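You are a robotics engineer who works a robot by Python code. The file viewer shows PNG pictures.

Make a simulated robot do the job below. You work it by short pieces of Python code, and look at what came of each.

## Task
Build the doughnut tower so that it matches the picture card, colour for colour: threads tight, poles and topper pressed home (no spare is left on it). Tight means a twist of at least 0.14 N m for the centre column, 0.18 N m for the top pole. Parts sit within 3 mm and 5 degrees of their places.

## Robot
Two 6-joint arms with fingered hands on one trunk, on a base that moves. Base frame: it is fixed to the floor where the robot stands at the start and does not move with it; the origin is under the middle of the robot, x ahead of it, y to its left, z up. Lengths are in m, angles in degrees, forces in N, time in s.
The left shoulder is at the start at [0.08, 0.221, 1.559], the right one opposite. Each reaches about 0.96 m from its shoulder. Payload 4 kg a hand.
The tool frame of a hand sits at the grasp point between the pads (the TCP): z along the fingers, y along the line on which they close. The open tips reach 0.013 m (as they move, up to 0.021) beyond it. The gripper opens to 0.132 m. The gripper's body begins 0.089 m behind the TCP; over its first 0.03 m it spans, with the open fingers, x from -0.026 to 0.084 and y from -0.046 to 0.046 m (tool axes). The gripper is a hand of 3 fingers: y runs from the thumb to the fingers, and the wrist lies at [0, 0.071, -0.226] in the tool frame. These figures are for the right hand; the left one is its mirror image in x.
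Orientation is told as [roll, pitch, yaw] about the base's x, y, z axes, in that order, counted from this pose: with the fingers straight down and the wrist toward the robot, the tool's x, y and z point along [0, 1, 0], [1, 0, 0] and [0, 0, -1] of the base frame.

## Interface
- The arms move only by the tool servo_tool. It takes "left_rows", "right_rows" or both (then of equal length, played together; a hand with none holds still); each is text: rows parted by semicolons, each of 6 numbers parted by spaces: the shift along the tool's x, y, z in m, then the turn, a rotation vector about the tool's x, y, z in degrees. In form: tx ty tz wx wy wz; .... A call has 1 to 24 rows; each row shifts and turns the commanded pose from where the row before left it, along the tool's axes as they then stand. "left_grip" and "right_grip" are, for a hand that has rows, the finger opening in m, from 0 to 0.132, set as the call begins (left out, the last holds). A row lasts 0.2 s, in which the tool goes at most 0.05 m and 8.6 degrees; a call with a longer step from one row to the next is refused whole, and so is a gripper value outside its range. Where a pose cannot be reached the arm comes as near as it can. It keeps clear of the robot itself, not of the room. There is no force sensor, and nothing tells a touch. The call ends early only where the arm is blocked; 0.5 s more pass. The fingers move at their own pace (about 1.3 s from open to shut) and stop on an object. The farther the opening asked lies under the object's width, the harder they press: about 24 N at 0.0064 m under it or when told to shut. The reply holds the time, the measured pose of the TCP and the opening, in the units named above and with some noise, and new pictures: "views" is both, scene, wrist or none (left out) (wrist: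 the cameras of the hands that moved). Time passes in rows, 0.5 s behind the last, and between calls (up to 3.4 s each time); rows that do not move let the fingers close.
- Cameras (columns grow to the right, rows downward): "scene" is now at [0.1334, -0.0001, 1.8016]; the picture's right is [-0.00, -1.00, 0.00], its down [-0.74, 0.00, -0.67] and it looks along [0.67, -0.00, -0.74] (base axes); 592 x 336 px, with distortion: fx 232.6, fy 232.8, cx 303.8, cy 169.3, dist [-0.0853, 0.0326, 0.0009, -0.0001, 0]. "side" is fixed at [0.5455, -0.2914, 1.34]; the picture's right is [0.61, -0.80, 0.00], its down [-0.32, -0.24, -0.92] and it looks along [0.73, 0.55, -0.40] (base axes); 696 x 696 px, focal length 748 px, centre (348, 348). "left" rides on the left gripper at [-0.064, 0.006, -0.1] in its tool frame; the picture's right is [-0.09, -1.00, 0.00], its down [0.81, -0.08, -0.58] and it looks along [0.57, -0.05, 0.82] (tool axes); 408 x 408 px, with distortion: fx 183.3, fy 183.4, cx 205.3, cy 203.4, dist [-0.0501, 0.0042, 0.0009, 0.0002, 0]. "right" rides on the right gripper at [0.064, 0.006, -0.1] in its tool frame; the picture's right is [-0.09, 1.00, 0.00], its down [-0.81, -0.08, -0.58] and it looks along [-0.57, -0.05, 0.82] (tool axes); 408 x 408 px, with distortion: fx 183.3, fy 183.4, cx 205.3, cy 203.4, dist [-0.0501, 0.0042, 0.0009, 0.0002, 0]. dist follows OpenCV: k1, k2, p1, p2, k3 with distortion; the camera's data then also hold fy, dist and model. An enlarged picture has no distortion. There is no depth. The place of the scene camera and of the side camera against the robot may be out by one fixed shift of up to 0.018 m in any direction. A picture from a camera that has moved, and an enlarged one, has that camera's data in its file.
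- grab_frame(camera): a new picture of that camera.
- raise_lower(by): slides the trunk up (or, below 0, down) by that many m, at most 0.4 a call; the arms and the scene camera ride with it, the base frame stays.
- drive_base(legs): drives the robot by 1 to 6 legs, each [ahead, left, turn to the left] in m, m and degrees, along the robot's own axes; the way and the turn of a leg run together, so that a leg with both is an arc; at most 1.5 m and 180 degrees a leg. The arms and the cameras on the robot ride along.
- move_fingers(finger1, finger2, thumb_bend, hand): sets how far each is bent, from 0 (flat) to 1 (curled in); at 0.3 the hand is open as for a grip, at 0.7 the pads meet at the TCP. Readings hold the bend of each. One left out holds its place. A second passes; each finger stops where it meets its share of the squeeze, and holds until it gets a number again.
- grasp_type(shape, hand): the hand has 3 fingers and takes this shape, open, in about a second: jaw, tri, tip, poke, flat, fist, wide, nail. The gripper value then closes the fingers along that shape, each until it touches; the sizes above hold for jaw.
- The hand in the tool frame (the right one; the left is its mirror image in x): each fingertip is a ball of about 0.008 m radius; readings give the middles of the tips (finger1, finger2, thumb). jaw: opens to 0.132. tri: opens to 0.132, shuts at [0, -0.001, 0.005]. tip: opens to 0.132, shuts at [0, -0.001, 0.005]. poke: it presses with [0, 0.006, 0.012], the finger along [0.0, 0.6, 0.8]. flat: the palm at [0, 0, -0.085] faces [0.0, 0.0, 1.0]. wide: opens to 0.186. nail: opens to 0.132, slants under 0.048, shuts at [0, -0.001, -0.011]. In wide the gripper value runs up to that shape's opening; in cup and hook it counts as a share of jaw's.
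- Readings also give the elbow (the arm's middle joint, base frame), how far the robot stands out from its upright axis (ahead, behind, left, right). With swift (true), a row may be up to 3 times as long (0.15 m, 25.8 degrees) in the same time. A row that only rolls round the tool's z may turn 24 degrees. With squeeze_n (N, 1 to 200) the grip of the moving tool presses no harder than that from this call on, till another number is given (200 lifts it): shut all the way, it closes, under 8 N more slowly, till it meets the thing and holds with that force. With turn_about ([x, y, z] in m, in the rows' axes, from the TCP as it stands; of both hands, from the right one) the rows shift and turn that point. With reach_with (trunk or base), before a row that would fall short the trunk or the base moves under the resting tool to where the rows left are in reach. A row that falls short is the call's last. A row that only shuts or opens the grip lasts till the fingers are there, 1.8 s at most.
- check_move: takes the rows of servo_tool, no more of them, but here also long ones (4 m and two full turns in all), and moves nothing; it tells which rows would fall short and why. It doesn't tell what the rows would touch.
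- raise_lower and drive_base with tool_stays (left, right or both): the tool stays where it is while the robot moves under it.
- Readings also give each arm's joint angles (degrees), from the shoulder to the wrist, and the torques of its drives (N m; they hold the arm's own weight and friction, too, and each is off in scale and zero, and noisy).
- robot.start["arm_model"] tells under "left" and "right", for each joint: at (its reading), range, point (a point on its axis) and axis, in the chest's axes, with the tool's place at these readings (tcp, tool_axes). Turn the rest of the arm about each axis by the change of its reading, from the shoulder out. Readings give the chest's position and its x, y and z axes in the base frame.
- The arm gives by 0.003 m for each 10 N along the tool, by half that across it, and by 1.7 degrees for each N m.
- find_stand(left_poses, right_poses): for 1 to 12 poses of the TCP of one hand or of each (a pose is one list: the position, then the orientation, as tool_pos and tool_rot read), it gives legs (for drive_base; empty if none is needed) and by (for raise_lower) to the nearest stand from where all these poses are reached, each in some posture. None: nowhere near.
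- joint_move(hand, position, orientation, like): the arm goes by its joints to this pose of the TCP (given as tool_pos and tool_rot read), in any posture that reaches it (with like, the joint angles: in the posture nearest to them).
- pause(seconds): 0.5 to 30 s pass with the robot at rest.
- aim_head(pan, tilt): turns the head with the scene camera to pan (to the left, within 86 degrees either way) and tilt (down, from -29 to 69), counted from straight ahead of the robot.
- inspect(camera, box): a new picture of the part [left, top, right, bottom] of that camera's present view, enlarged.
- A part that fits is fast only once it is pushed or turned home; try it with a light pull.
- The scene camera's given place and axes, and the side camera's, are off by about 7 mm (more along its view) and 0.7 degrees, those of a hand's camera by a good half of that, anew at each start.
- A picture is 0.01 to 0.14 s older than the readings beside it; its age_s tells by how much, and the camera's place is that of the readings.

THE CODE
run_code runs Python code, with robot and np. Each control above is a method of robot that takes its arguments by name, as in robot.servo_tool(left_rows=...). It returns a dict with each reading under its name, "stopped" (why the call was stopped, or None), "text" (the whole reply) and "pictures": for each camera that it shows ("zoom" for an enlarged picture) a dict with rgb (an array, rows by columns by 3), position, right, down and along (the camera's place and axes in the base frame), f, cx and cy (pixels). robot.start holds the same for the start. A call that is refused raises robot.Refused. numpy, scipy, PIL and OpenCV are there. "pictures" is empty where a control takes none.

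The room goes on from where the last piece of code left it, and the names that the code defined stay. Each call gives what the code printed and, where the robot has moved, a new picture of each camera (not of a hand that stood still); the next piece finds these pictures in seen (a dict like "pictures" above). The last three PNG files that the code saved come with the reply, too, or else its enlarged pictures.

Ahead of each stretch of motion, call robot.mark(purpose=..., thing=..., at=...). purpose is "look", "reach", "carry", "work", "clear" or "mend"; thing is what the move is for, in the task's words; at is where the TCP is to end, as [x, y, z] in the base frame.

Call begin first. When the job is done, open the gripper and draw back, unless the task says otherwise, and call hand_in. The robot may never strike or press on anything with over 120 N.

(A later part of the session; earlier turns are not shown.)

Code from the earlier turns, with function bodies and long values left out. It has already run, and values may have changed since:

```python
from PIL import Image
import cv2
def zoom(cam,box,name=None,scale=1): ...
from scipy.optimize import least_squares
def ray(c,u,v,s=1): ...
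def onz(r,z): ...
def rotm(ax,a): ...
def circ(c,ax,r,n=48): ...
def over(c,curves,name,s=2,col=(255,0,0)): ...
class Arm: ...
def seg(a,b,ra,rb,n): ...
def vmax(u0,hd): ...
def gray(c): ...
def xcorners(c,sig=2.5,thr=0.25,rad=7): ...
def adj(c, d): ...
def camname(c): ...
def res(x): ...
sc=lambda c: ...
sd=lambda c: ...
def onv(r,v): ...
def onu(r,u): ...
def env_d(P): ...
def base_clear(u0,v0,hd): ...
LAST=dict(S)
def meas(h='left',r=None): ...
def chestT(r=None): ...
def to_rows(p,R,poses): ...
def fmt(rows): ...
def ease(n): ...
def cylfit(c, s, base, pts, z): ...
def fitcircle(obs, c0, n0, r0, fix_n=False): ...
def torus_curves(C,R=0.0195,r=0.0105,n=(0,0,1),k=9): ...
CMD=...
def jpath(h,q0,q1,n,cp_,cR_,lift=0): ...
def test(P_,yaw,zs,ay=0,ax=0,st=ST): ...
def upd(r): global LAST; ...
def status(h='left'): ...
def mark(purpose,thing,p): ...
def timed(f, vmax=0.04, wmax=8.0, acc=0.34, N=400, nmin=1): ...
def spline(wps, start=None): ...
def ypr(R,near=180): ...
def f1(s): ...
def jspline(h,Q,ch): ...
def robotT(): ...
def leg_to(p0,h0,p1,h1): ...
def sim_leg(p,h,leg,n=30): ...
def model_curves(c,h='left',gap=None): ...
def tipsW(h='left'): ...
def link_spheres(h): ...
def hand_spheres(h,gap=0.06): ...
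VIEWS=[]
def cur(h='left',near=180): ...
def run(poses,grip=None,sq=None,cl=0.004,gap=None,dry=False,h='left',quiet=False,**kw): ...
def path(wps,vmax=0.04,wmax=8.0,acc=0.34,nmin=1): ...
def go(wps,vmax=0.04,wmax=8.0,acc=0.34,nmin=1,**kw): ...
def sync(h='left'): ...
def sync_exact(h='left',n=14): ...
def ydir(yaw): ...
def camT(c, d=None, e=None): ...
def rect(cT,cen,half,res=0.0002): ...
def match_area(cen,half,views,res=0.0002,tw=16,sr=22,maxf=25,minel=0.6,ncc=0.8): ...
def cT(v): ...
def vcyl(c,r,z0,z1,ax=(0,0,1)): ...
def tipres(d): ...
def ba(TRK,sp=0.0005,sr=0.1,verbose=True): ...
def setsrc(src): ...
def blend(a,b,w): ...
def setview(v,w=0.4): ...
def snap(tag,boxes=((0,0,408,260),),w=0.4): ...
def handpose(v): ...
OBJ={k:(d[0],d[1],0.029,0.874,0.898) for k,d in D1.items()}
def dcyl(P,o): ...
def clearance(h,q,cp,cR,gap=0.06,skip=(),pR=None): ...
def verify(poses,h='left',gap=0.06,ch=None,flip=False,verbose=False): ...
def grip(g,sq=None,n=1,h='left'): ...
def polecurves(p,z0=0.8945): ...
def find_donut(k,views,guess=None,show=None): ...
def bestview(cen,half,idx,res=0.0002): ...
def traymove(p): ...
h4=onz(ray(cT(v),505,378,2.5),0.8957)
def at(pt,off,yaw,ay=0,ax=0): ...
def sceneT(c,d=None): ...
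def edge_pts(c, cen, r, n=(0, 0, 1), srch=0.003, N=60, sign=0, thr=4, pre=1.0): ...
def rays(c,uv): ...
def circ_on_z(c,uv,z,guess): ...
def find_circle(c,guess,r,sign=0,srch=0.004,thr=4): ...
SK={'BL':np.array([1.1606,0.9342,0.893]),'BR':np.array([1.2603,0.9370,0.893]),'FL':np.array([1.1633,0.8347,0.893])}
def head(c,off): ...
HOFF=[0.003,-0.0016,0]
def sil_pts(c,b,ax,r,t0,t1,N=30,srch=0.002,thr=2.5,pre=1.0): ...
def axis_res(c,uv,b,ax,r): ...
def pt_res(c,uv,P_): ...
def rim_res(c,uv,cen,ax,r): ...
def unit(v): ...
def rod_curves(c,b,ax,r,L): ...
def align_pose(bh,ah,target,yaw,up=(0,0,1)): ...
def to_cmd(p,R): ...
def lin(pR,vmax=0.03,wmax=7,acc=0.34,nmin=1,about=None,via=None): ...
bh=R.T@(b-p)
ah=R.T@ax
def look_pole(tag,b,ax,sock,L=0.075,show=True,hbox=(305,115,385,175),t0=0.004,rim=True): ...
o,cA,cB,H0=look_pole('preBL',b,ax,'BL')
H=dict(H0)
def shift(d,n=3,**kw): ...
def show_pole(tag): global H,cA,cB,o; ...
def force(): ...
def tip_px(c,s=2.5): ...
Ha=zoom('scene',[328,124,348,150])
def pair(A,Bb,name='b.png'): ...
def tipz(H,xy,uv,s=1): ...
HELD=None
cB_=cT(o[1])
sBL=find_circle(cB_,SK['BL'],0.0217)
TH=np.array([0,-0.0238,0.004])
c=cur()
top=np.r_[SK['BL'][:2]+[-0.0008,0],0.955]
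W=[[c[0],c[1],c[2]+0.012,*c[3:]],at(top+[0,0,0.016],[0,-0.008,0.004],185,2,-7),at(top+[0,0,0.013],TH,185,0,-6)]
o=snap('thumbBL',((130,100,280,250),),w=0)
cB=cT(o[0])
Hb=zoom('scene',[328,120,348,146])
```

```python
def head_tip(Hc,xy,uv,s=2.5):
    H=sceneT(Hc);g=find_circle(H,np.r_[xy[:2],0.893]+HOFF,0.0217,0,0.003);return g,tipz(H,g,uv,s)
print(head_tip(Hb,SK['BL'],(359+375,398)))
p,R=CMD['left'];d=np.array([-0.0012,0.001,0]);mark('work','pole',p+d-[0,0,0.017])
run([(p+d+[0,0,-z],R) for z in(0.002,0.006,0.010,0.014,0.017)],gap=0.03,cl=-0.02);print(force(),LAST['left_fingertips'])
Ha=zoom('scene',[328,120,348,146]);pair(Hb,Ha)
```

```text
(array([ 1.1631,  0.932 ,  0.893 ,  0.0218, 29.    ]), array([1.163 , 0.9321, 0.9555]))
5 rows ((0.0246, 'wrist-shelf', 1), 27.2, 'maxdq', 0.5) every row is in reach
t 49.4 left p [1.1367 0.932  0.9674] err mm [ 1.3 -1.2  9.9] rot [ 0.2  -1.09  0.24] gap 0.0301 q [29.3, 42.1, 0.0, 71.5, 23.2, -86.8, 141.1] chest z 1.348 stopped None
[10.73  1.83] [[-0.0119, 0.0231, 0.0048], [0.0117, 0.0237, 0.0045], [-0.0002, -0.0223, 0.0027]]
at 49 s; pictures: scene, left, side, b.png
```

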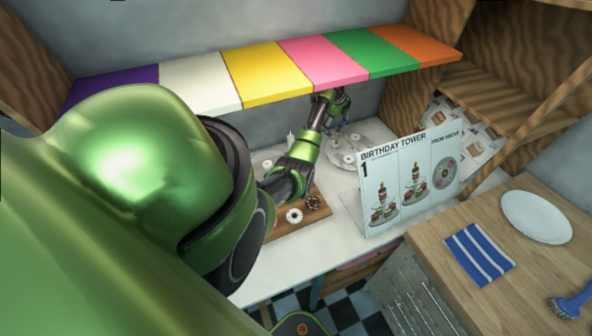

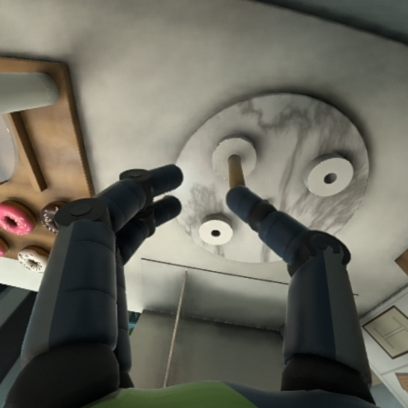

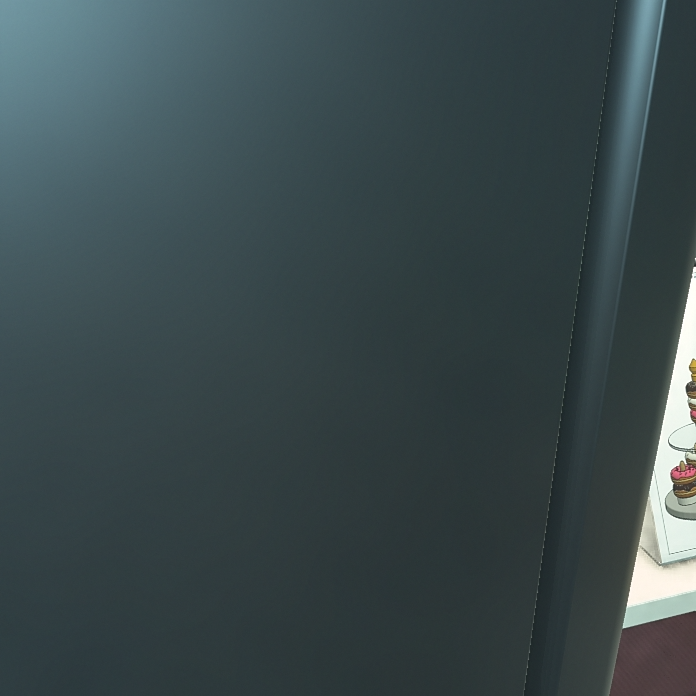

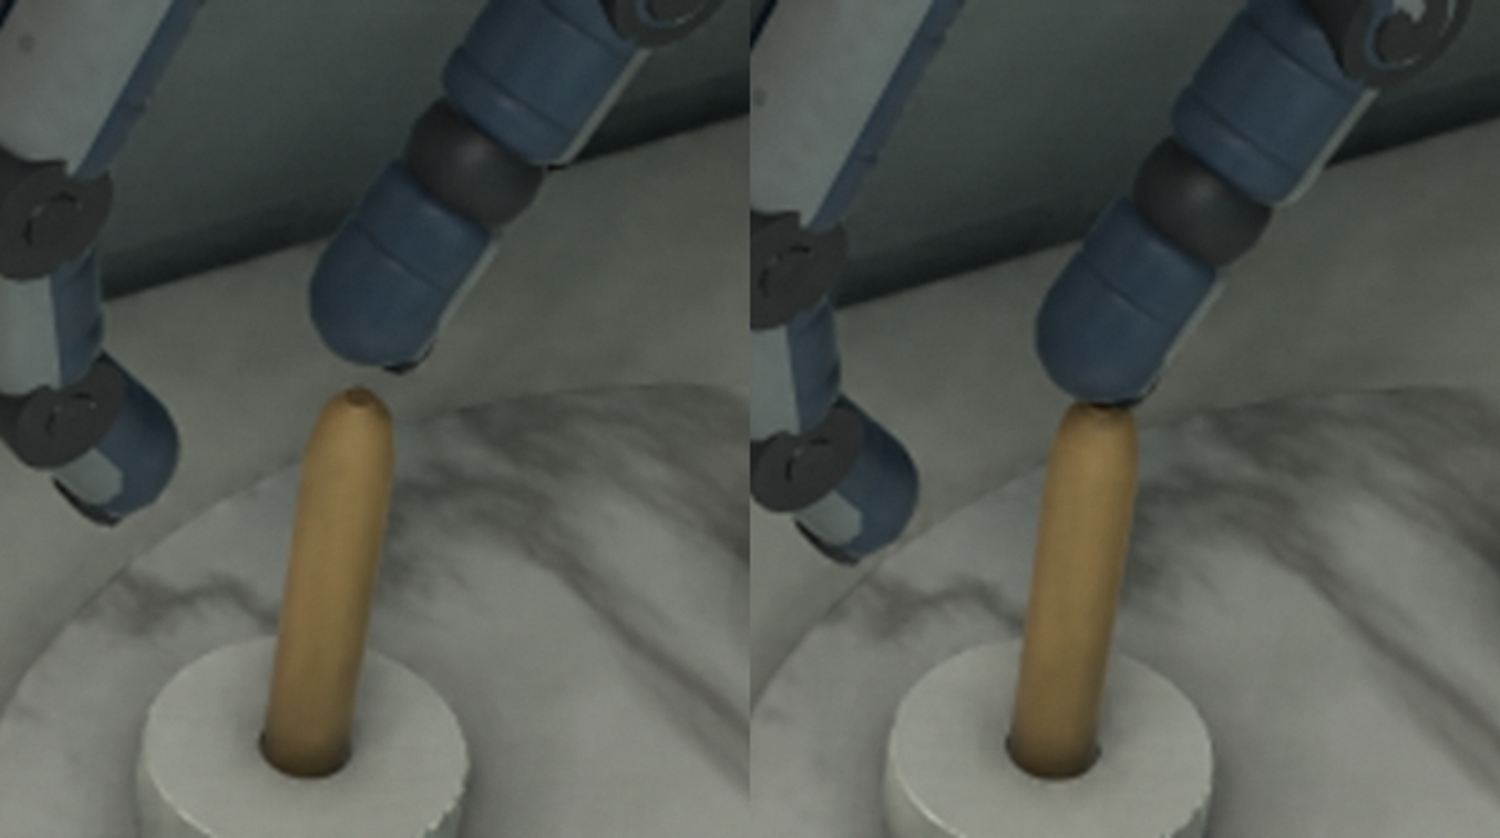

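```python
mark('clear','pole',CMD['left'][0]+[0,0,0.018]);shift([0,0,0.018],3,gap=0.03,cl=-0.02);print(force())
Ha=zoom('scene',[328,120,348,146]);pair(Hb,Ha)
def relshift(A,Bb,box):
    x0,y0,x1,y1=box;ga,gb=gray(A),gray(Bb);r=cv2.matchTemplate(gb[y0-12:y1+12,x0-12:x1+12],ga[y0:y1,x0:x1],cv2.TM_CCOEFF_NORMED);_,mx,_,(a,b_)=cv2.minMaxLoc(r)
    dx=(r[b_,a-1]-r[b_,a+1])/(2*(r[b_,a-1]-2*mx+r[b_,a+1]));dy=(r[b_-1,a]-r[b_+1,a])/(2*(r[b_-1,a]-2*mx+r[b_+1,a]));return np.array([a-12+dx,b_-12+dy]),mx
print('tip',relshift(Hb,Ha,(268,152,316,185)),'socket',relshift(Hb,Ha,(215,280,330,322)),'px per mm',Hb['f']/0.98/1000*0.75)
```

```text
3 rows ((0.0215, 'wrist-shelf', 3), 27.4, 'maxdq', 1.2) every row is in reach
t 50.6 left p [1.1348 0.9311 0.9747] err mm [-0.6 -2.1 -0.8] rot [-0.3  -0.03  0.18] gap 0.0298 q [29.2, 42.6, 0.0, 72.5, 22.6, -89.0, 141.9] chest z 1.348 stopped None
[23.58  7.86]
tip (array([-0.2735,  0.0271], dtype=float32), 0.9811728596687317) socket (array([-0.1331, -0.1717], dtype=float32), 0.998134434223175) px per mm 2.2608673469387757
at 51 s; pictures: scene, left, side, b.png
```

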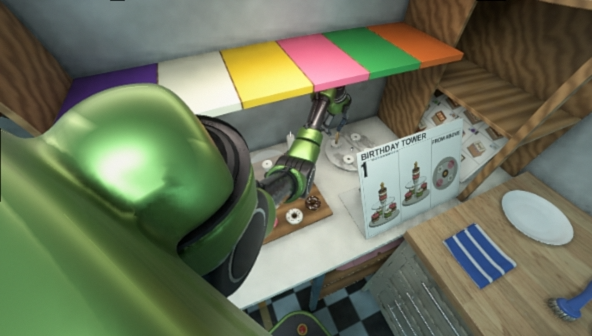

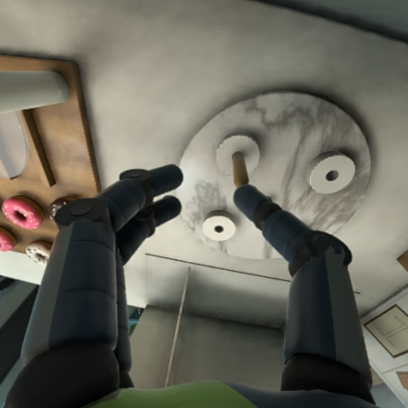

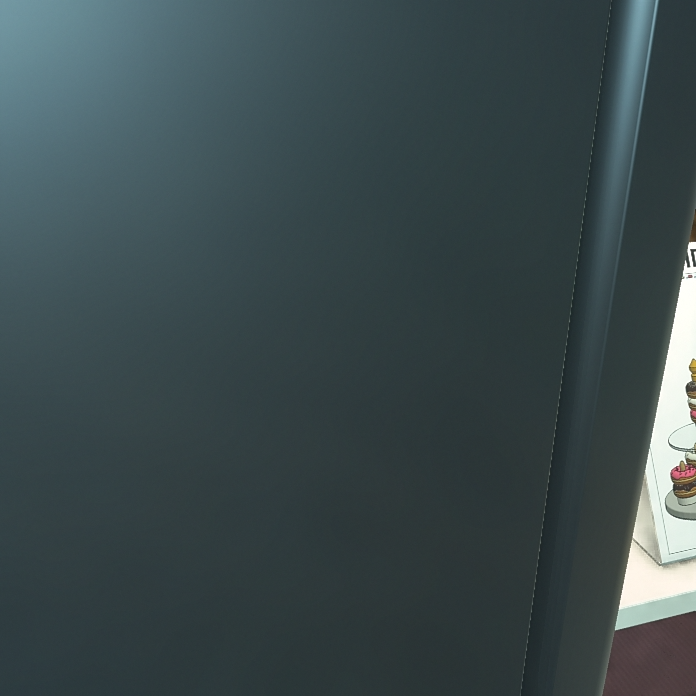

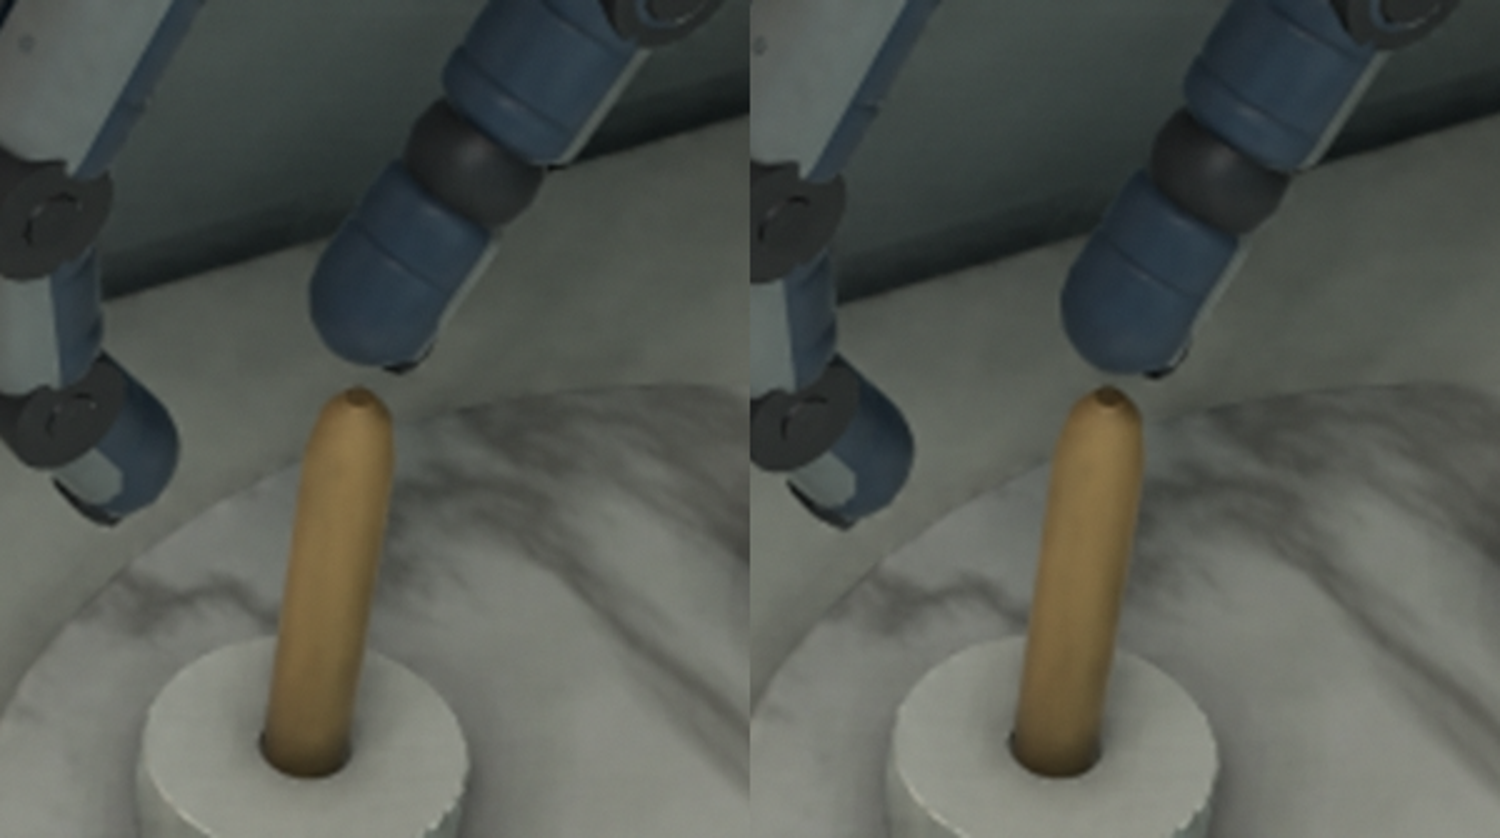

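```python
vc=[v for v in VIEWS if v['tag']=='at4c'][0]
p3=onz(ray(cT(vc),268,240,2.5),0.951);print(p3,traymove([0.612,0.9367,0.951]))
dp=unit(np.r_[(h4-p3)[:2],0])*0.045;print(dp)
PO={3:p3,2:p3-dp,1:p3-2*dp}
for k,p_ in PO.items(): OBJ['pole%d'%k]=(p_[0],p_[1],0.006,0.874,0.951)
PIN=np.array([0.006,-0.0055,0]);SKIP=set()
c=cur();g=at([*PO[3][:2],0.931],PIN,250)
W=[[1.09,0.885,0.978,190,0,-3],[0.93,0.845,0.978,207],[0.70,0.885,0.977,238],[g[0]+0.004,g[1]-0.002,0.970,249],[g[0],g[1],0.955,250],g]
mark('reach','pole',g[:3]);go(W,sq=16)
def see_pole(k,tag):
    v=snap(tag,((140,130,270,260),))[0];c=cT(v);p,R=v['pose']
    hole=find_circle(c,[*PO[k][:2],0.8957],0.0068,0,0.002,2.5);b=np.r_[PO[k][:2],0.897];
    uv=sil_pts(c,b,np.array([0,0,1.]),0.006,0.004,0.042,srch=0.0025)
    top=edge_pts(c,[*PO[k][:2],0.951],0.002,srch=0.001)
    over(c,polecurves([*PO[k][:2],0.951],0.8957)+[circ(q,q-c['position'],0.008) for q in p+v['tips']@R.T],'a.png',2.5);print('hole',hole);return v
v=see_pole(3,'at3')
```

```text
[0.6096 0.9306 0.951 ] [0.6101 0.9294 0.951 ]
[0.045  0.0005 0.    ]
18 rows ((0.0044, 'fing-pole3', 17), 13.9, 'maxdq', 10.6) every row is in reach
t 55.3 left p [0.6019 0.9271 0.9307] err mm [-0.2 -0.3 -0.3] rot [ 0.07  0.19 -0.15] gap 0.0304 q [85.9, 9.7, 0.0, 116.6, 21.6, -91.7, 152.1] chest z 1.349 stopped None
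hole [ 0.6107  0.9298  0.8957  0.0073 29.    ]
at 55 s; pictures: scene, left, side, a.png
```

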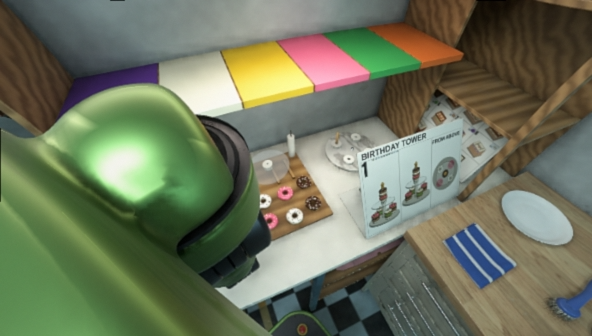

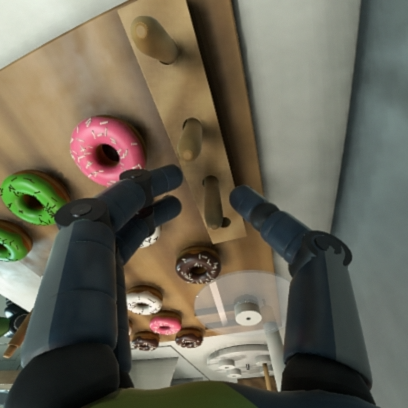

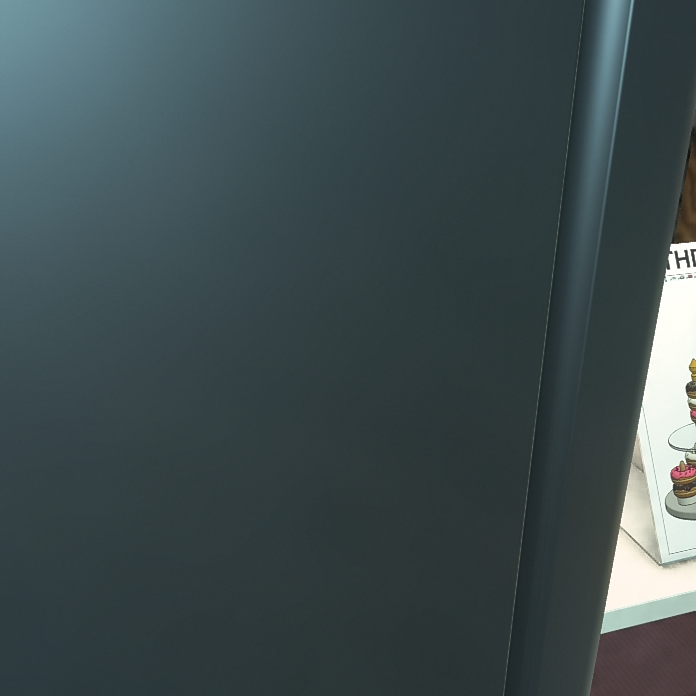

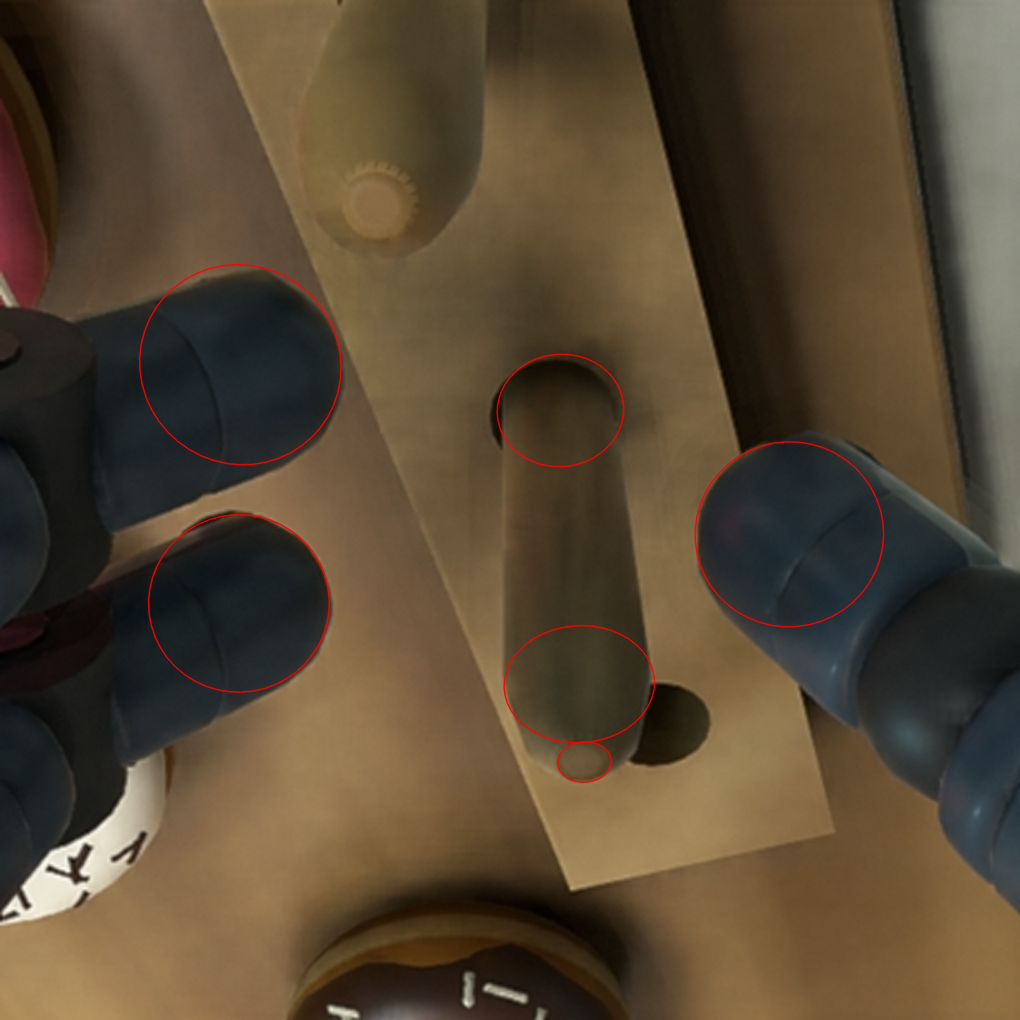

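```python
mark('reach','pole',CMD['left'][0])
upd(robot.move_fingers(finger2=0.76,thumb_bend=0.66,hand='left'));status();print(LAST['left_fingertips'],LAST['left_bend'])
v=see_pole(3,'pinch3')
```

```text
t 56.6 left p [0.6019 0.9273 0.9306] err mm [-0.2 -0.2 -0.4] rot [ 0.16  0.15 -0.15] gap 0.0273 q [85.9, 9.7, 0.0, 116.6, 21.6, -91.6, 152.1] chest z 1.349 stopped None
[[-0.0119, 0.0231, 0.0048], [0.012, 0.0039, 0.0001], [0.0001, -0.017, 0.005]] [0.61, 0.73, 0.66]
hole [ 0.6098  0.9296  0.8957  0.0068 31.    ]
at 57 s; pictures: scene, left, side, a.png
```

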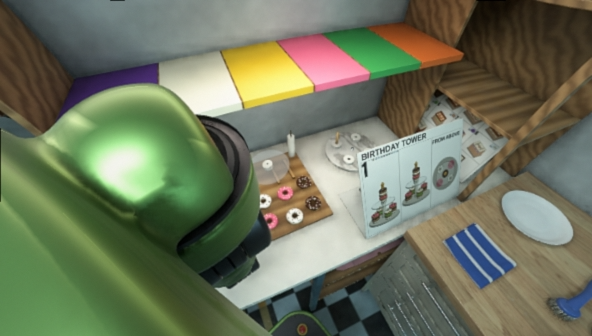

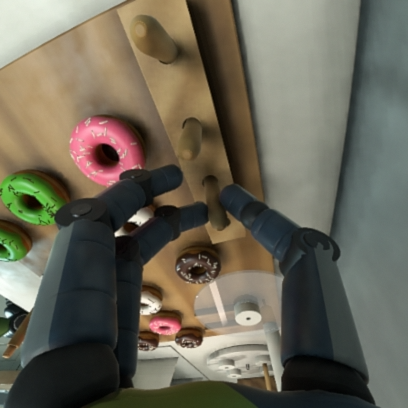

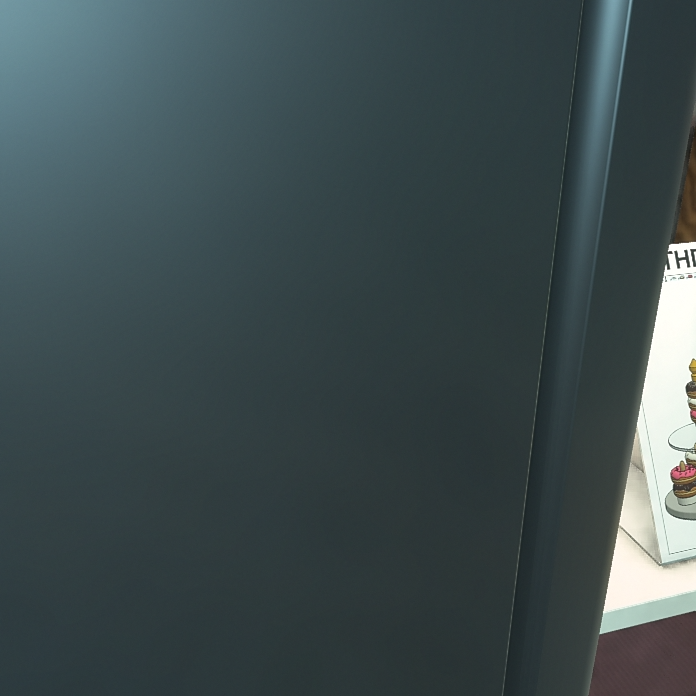

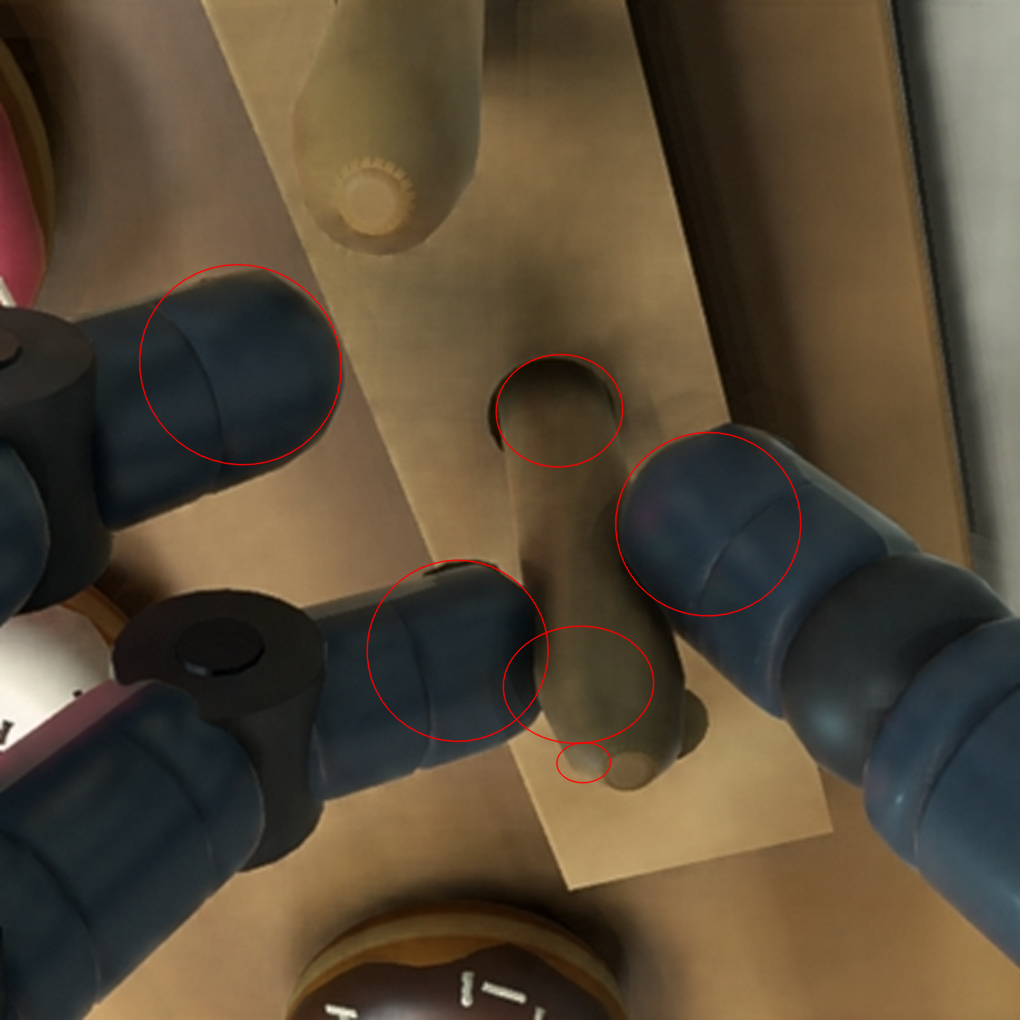

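```python
def pinch_guess(foot=0.052):
    t=np.array(LAST['left_fingertips']);d=unit(t[1]-t[2]);up=np.array([0,0,-1.]);up=unit(up-d*(up@d));c=(t[1]+t[2])/2;return c-up*foot,up
def carry_pole(k,sock,yaw,mid):
    global bh,ah,HELD,SKIP
    bh,ah=pinch_guess();HELD=seg(bh+ah*0.006,bh+ah*0.069,0.006,0.006,8);OBJ.pop('pole%d'%k,None);SKIP=set()
    p,R=align_pose(bh,ah,SK[sock]+[-0.001,0,0.011],yaw);e=ypr(R,yaw);c=cur(near=250);print(e)
    W=[[c[0],c[1],0.945,c[3]],[c[0],c[1],0.963,c[3]],[c[0]+0.05,c[1]-0.03,0.976,c[3]-10,e[1]*0.2,e[2]*0.2],[0.93,0.845,0.977,207,e[1]*0.6,e[2]*0.6]]+[[*m,e[1],e[2]] for m in mid]+[[*p,*e]]
    mark('carry','pole',p);go(W,gap=0.03)
carry_pole(3,'BR',185,[[1.16,0.865,0.974,190]])
print(LAST['left_fingertips'])
def fit_rod(views,b,ax,L=0.075,r=0.006,tips=(),rims=(),t0=0.004,t1=0.062,srch=(0.004,0.002,0.001),rend=0.0057,prior=None):
    b=np.array(b);ax=np.array(ax)
    for sr_ in srch:
        E=[(c,sil_pts(c,b,ax,r,t0,t1,srch=sr_)) for c in views]
        def f(x):
            b=x[:3];ax=unit([x[3],x[4],1]);rr=[axis_res(c,uv,b,ax,r) for c,uv in E if len(uv)]+[3*pt_res(c,np.array(uv),b+ax*L) for c,uv in tips]+[2*rim_res(c,np.array(uv,float),b,ax,rend) for c,uv in rims]
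            if prior is not None: rr.append(prior(b,ax))
            return np.concatenate(rr)
        s=least_squares(f,np.r_[b,ax[0]/ax[2],ax[1]/ax[2]],loss='cauchy',f_scale=0.0003,x_scale=[1e-3]*3+[1e-2]*2);b=s.x[:3];ax=unit([s.x[3],s.x[4],1])
    print('foot',b,'tilt',np.degrees(s.x[3:5]).round(1),'inliers',(np.abs(s.fun)<0.0003).sum(),'/',len(s.fun));return b,ax
def look(tag,hbox=(305,115,385,175)):
    global o,cA,cB,H0,H
    o=snap(tag,((170,110,250,190),(130,100,280,250)),w=0);cA,cB=cT(o[0]),cT(o[1]);H0=sceneT(zoom('scene',hbox));H=dict(H0);H['position']=H0['position']-np.array(HOFF)
def draw(b,ax,r=0.006,L=0.075,extra=()):
    over(cB,rod_curves(cB,b,ax,r,L)+[np.array([b+ax*L])]+list(extra),'a.png',2.5);over(H,rod_curves(H,b,ax,r,L)+[np.array([b+ax*L])]+list(extra),'b.png',2.5)
look('hovBR');p,R=meas();b=p+R@bh;ax=R@ah;draw(b,ax);print(find_circle(cB,SK['BR'],0.0217),find_circle(H,SK['BR'],0.0217))
```

```text
[185.4984  -5.6689  10.0402]
21 rows ((0.0105, 'held-sockBR', 21), 15.0, 'maxdq', 11.7) every row is in reach
t 61.4 left p [1.2523 0.94   0.9585] err mm [ 0.4 -2.2  0.5] rot [-0.27  0.27  0.01] gap 0.0263 q [24.1, 45.7, 0.0, 60.0, 27.9, -63.7, 136.9] chest z 1.35 stopped None
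[[-0.0119, 0.0231, 0.0048], [0.012, 0.0039, 0.0001], [-0.0004, -0.0167, 0.0056]]
[ 1.2594  0.9376  0.893   0.0218 42.    ] [ 1.2601  0.9369  0.893   0.022  33.    ]
at 61 s; pictures: scene, left, side, a.png, b.png
```

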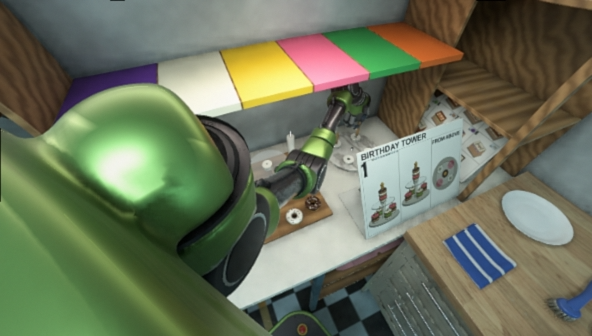

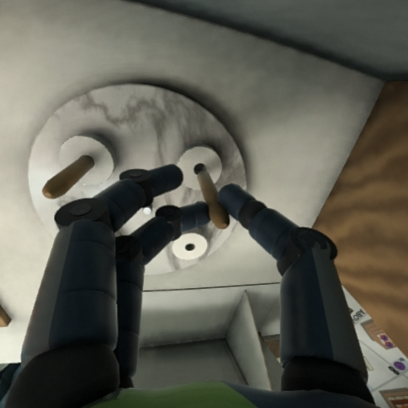

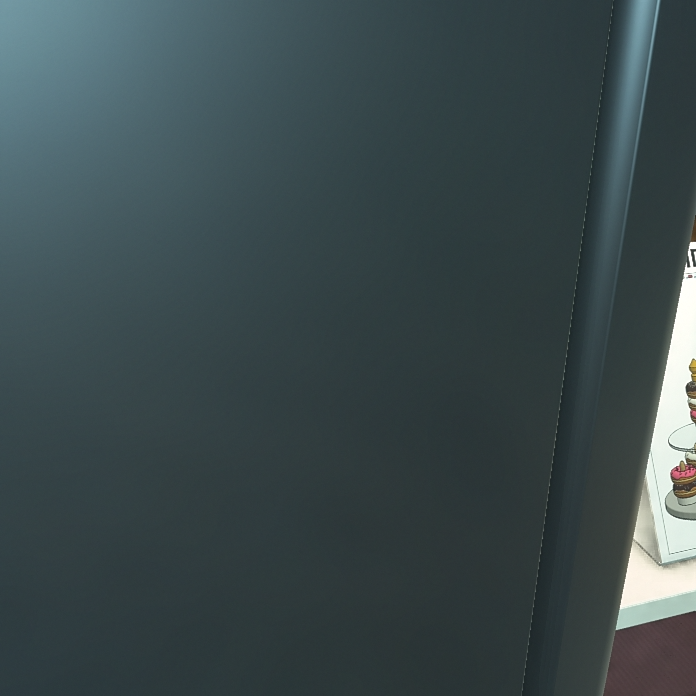

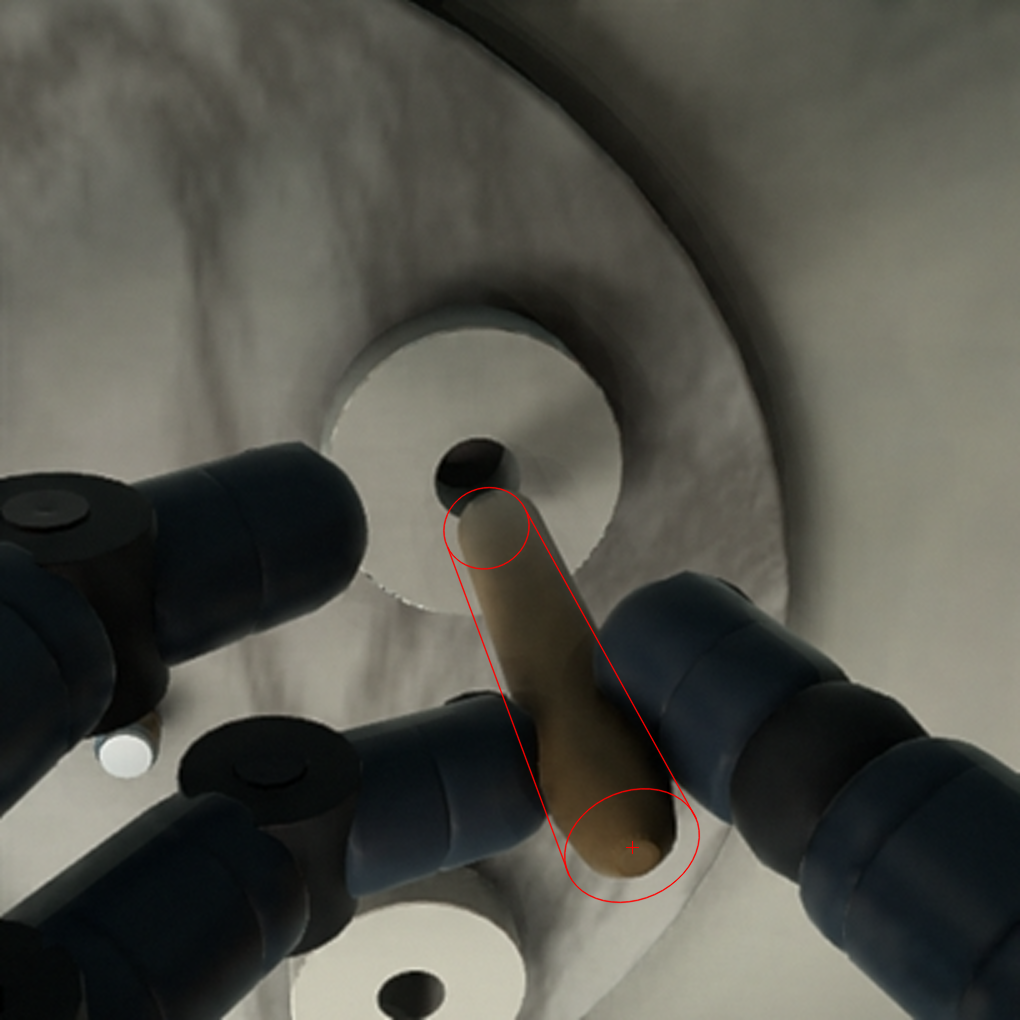

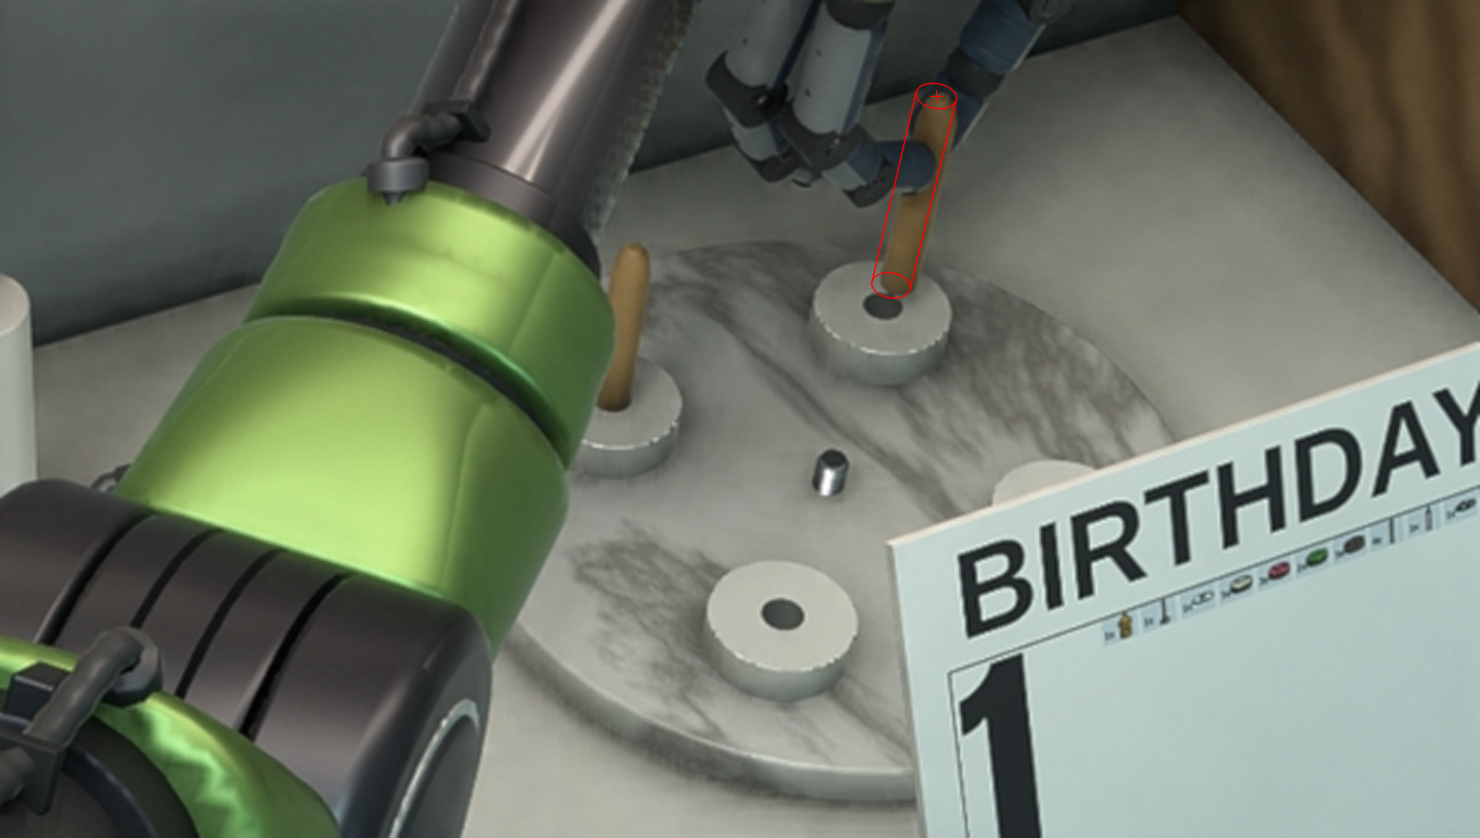

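```python
def register(sock,hsock=None):
    # shift both cameras so that each sees the socket at its nominal place; returns the true hand pose
    global cA,cB,H
    s1=find_circle(cB,SK[sock],0.0217);d=np.r_[(SK[sock]-s1[:3])[:2],0]
    cA=dict(cA);cB=dict(cB);cA['position']=cA['position']+d;cB['position']=cB['position']+d
    k=hsock or sock;s2=find_circle(H,SK[k],0.0217);H=dict(H);H['position']=H['position']+np.r_[(SK[k]-s2[:3])[:2],0]
    p,R=meas();print('hand off',(d*1000).round(1),'r',s1[3].round(5),s1[4],'head',((SK[k]-s2[:3])*1000).round(1));return p+d,R
p,R=register('BR')
b,ax=fit_rod([cA,cB,H],p+R@bh+[0.0015,0,0],R@ah,tips=[(cB,np.array([636,857])/2.5),(H,np.array([938,96])/2.5)],rims=[(cB,np.array([[497,490]])/2.5),(H,np.array([[896,297]])/2.5)],srch=(0.002,0.001))
bh=R.T@(b-p);ah=R.T@ax;print(bh,ah);draw(b,ax)
```

```text
hand off [ 0.9 -0.6  0. ] r 0.02183 42.0 head [0.2 0.1 0. ]
foot [1.2619 0.9346 0.9058] tilt [-0.9 -0.2] inliers 87 / 136
[0.0106 0.0008 0.0526] [-0.0917 -0.1531 -0.9839]
at 61 s; pictures: a.png, b.png
```

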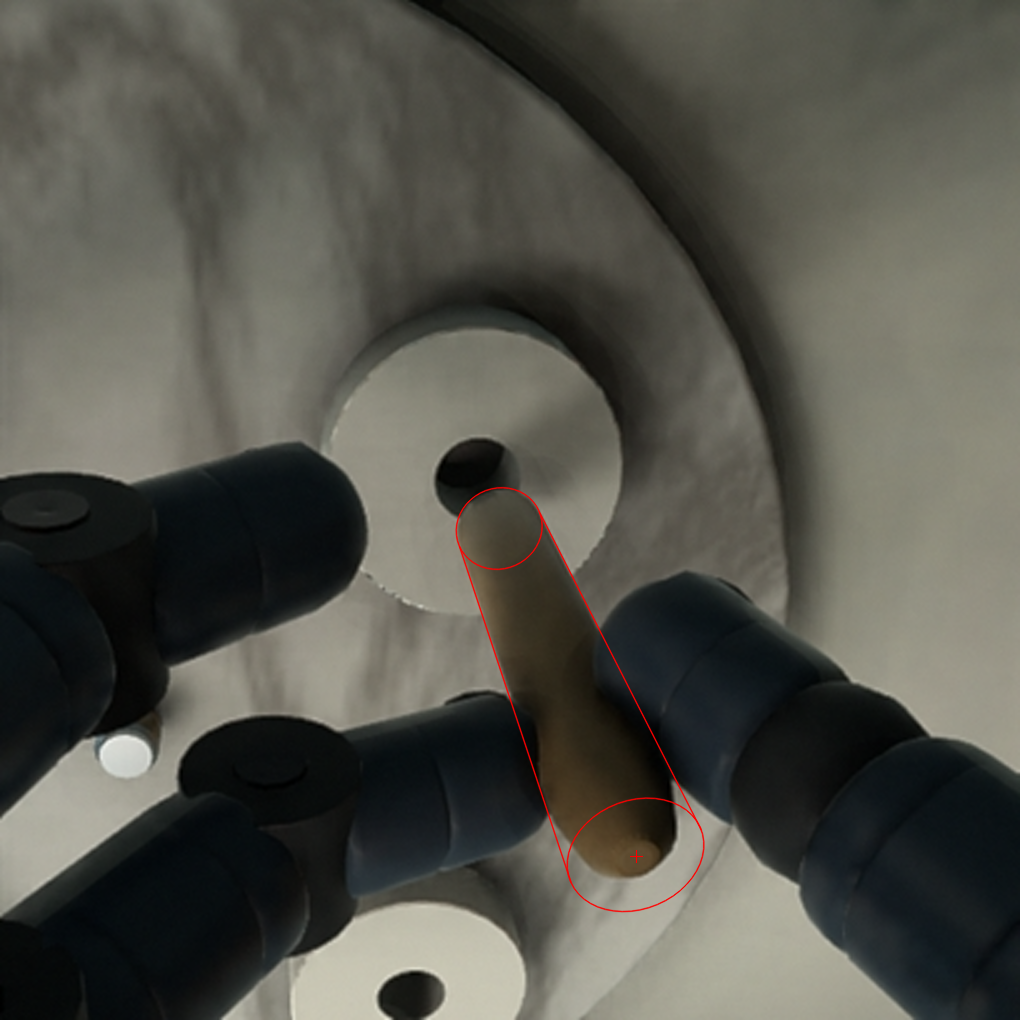

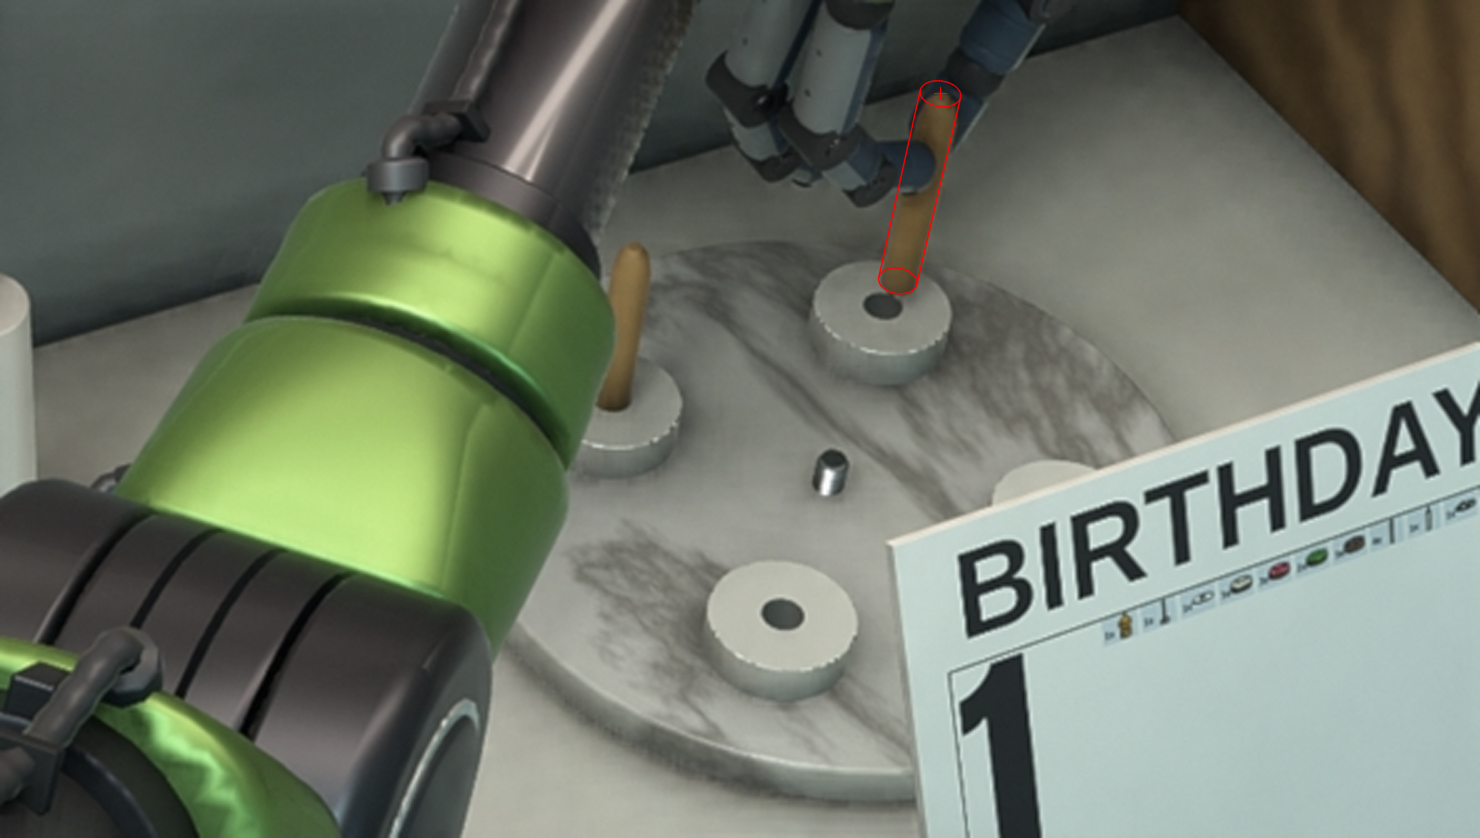

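```python
def step_to(b,ax,target,n=3,**kw):
    pc,Rc=CMD['left'];k=np.cross(ax,[0,0,1]);Q=rotm(k,np.arcsin(np.linalg.norm(k)))
    foot=pc+Rc@bh+(np.array(target)-b);Rn=Q@Rc;run(lin((foot-Rn@bh,Rn),about=bh,nmin=n),**kw)
SKIP={'sockBR','marble'}
mark('carry','pole',CMD['left'][0]+SK['BR']+[0,0,0.0025]-b);step_to(b,ax,SK['BR']+[0,0,0.0025],gap=0.03)
look('preBR');p,R=register('BR');b=p+R@bh;ax=R@ah;print(b-SK['BR'],force());draw(b,ax)
```

```text
3 rows ((0.031, 'cam-wall', 3), 36.3, 'maxdq', 1.4) every row is in reach
t 62.5 left p [1.2509 0.9441 0.948 ] err mm [-0.2 -0.8  0.2] rot [-0.08 -0.01 -0.09] gap 0.0263 q [24.3, 46.2, 0.0, 57.6, 28.0, -62.4, 135.8] chest z 1.35 stopped None
hand off [ 1.4 -0.7  0. ] r 0.02173 42.0 head [0.5 0.5 0. ]
[0.0001 0.0015 0.0022] [24.4   8.51]
at 63 s; pictures: scene, left, side, a.png, b.png
```

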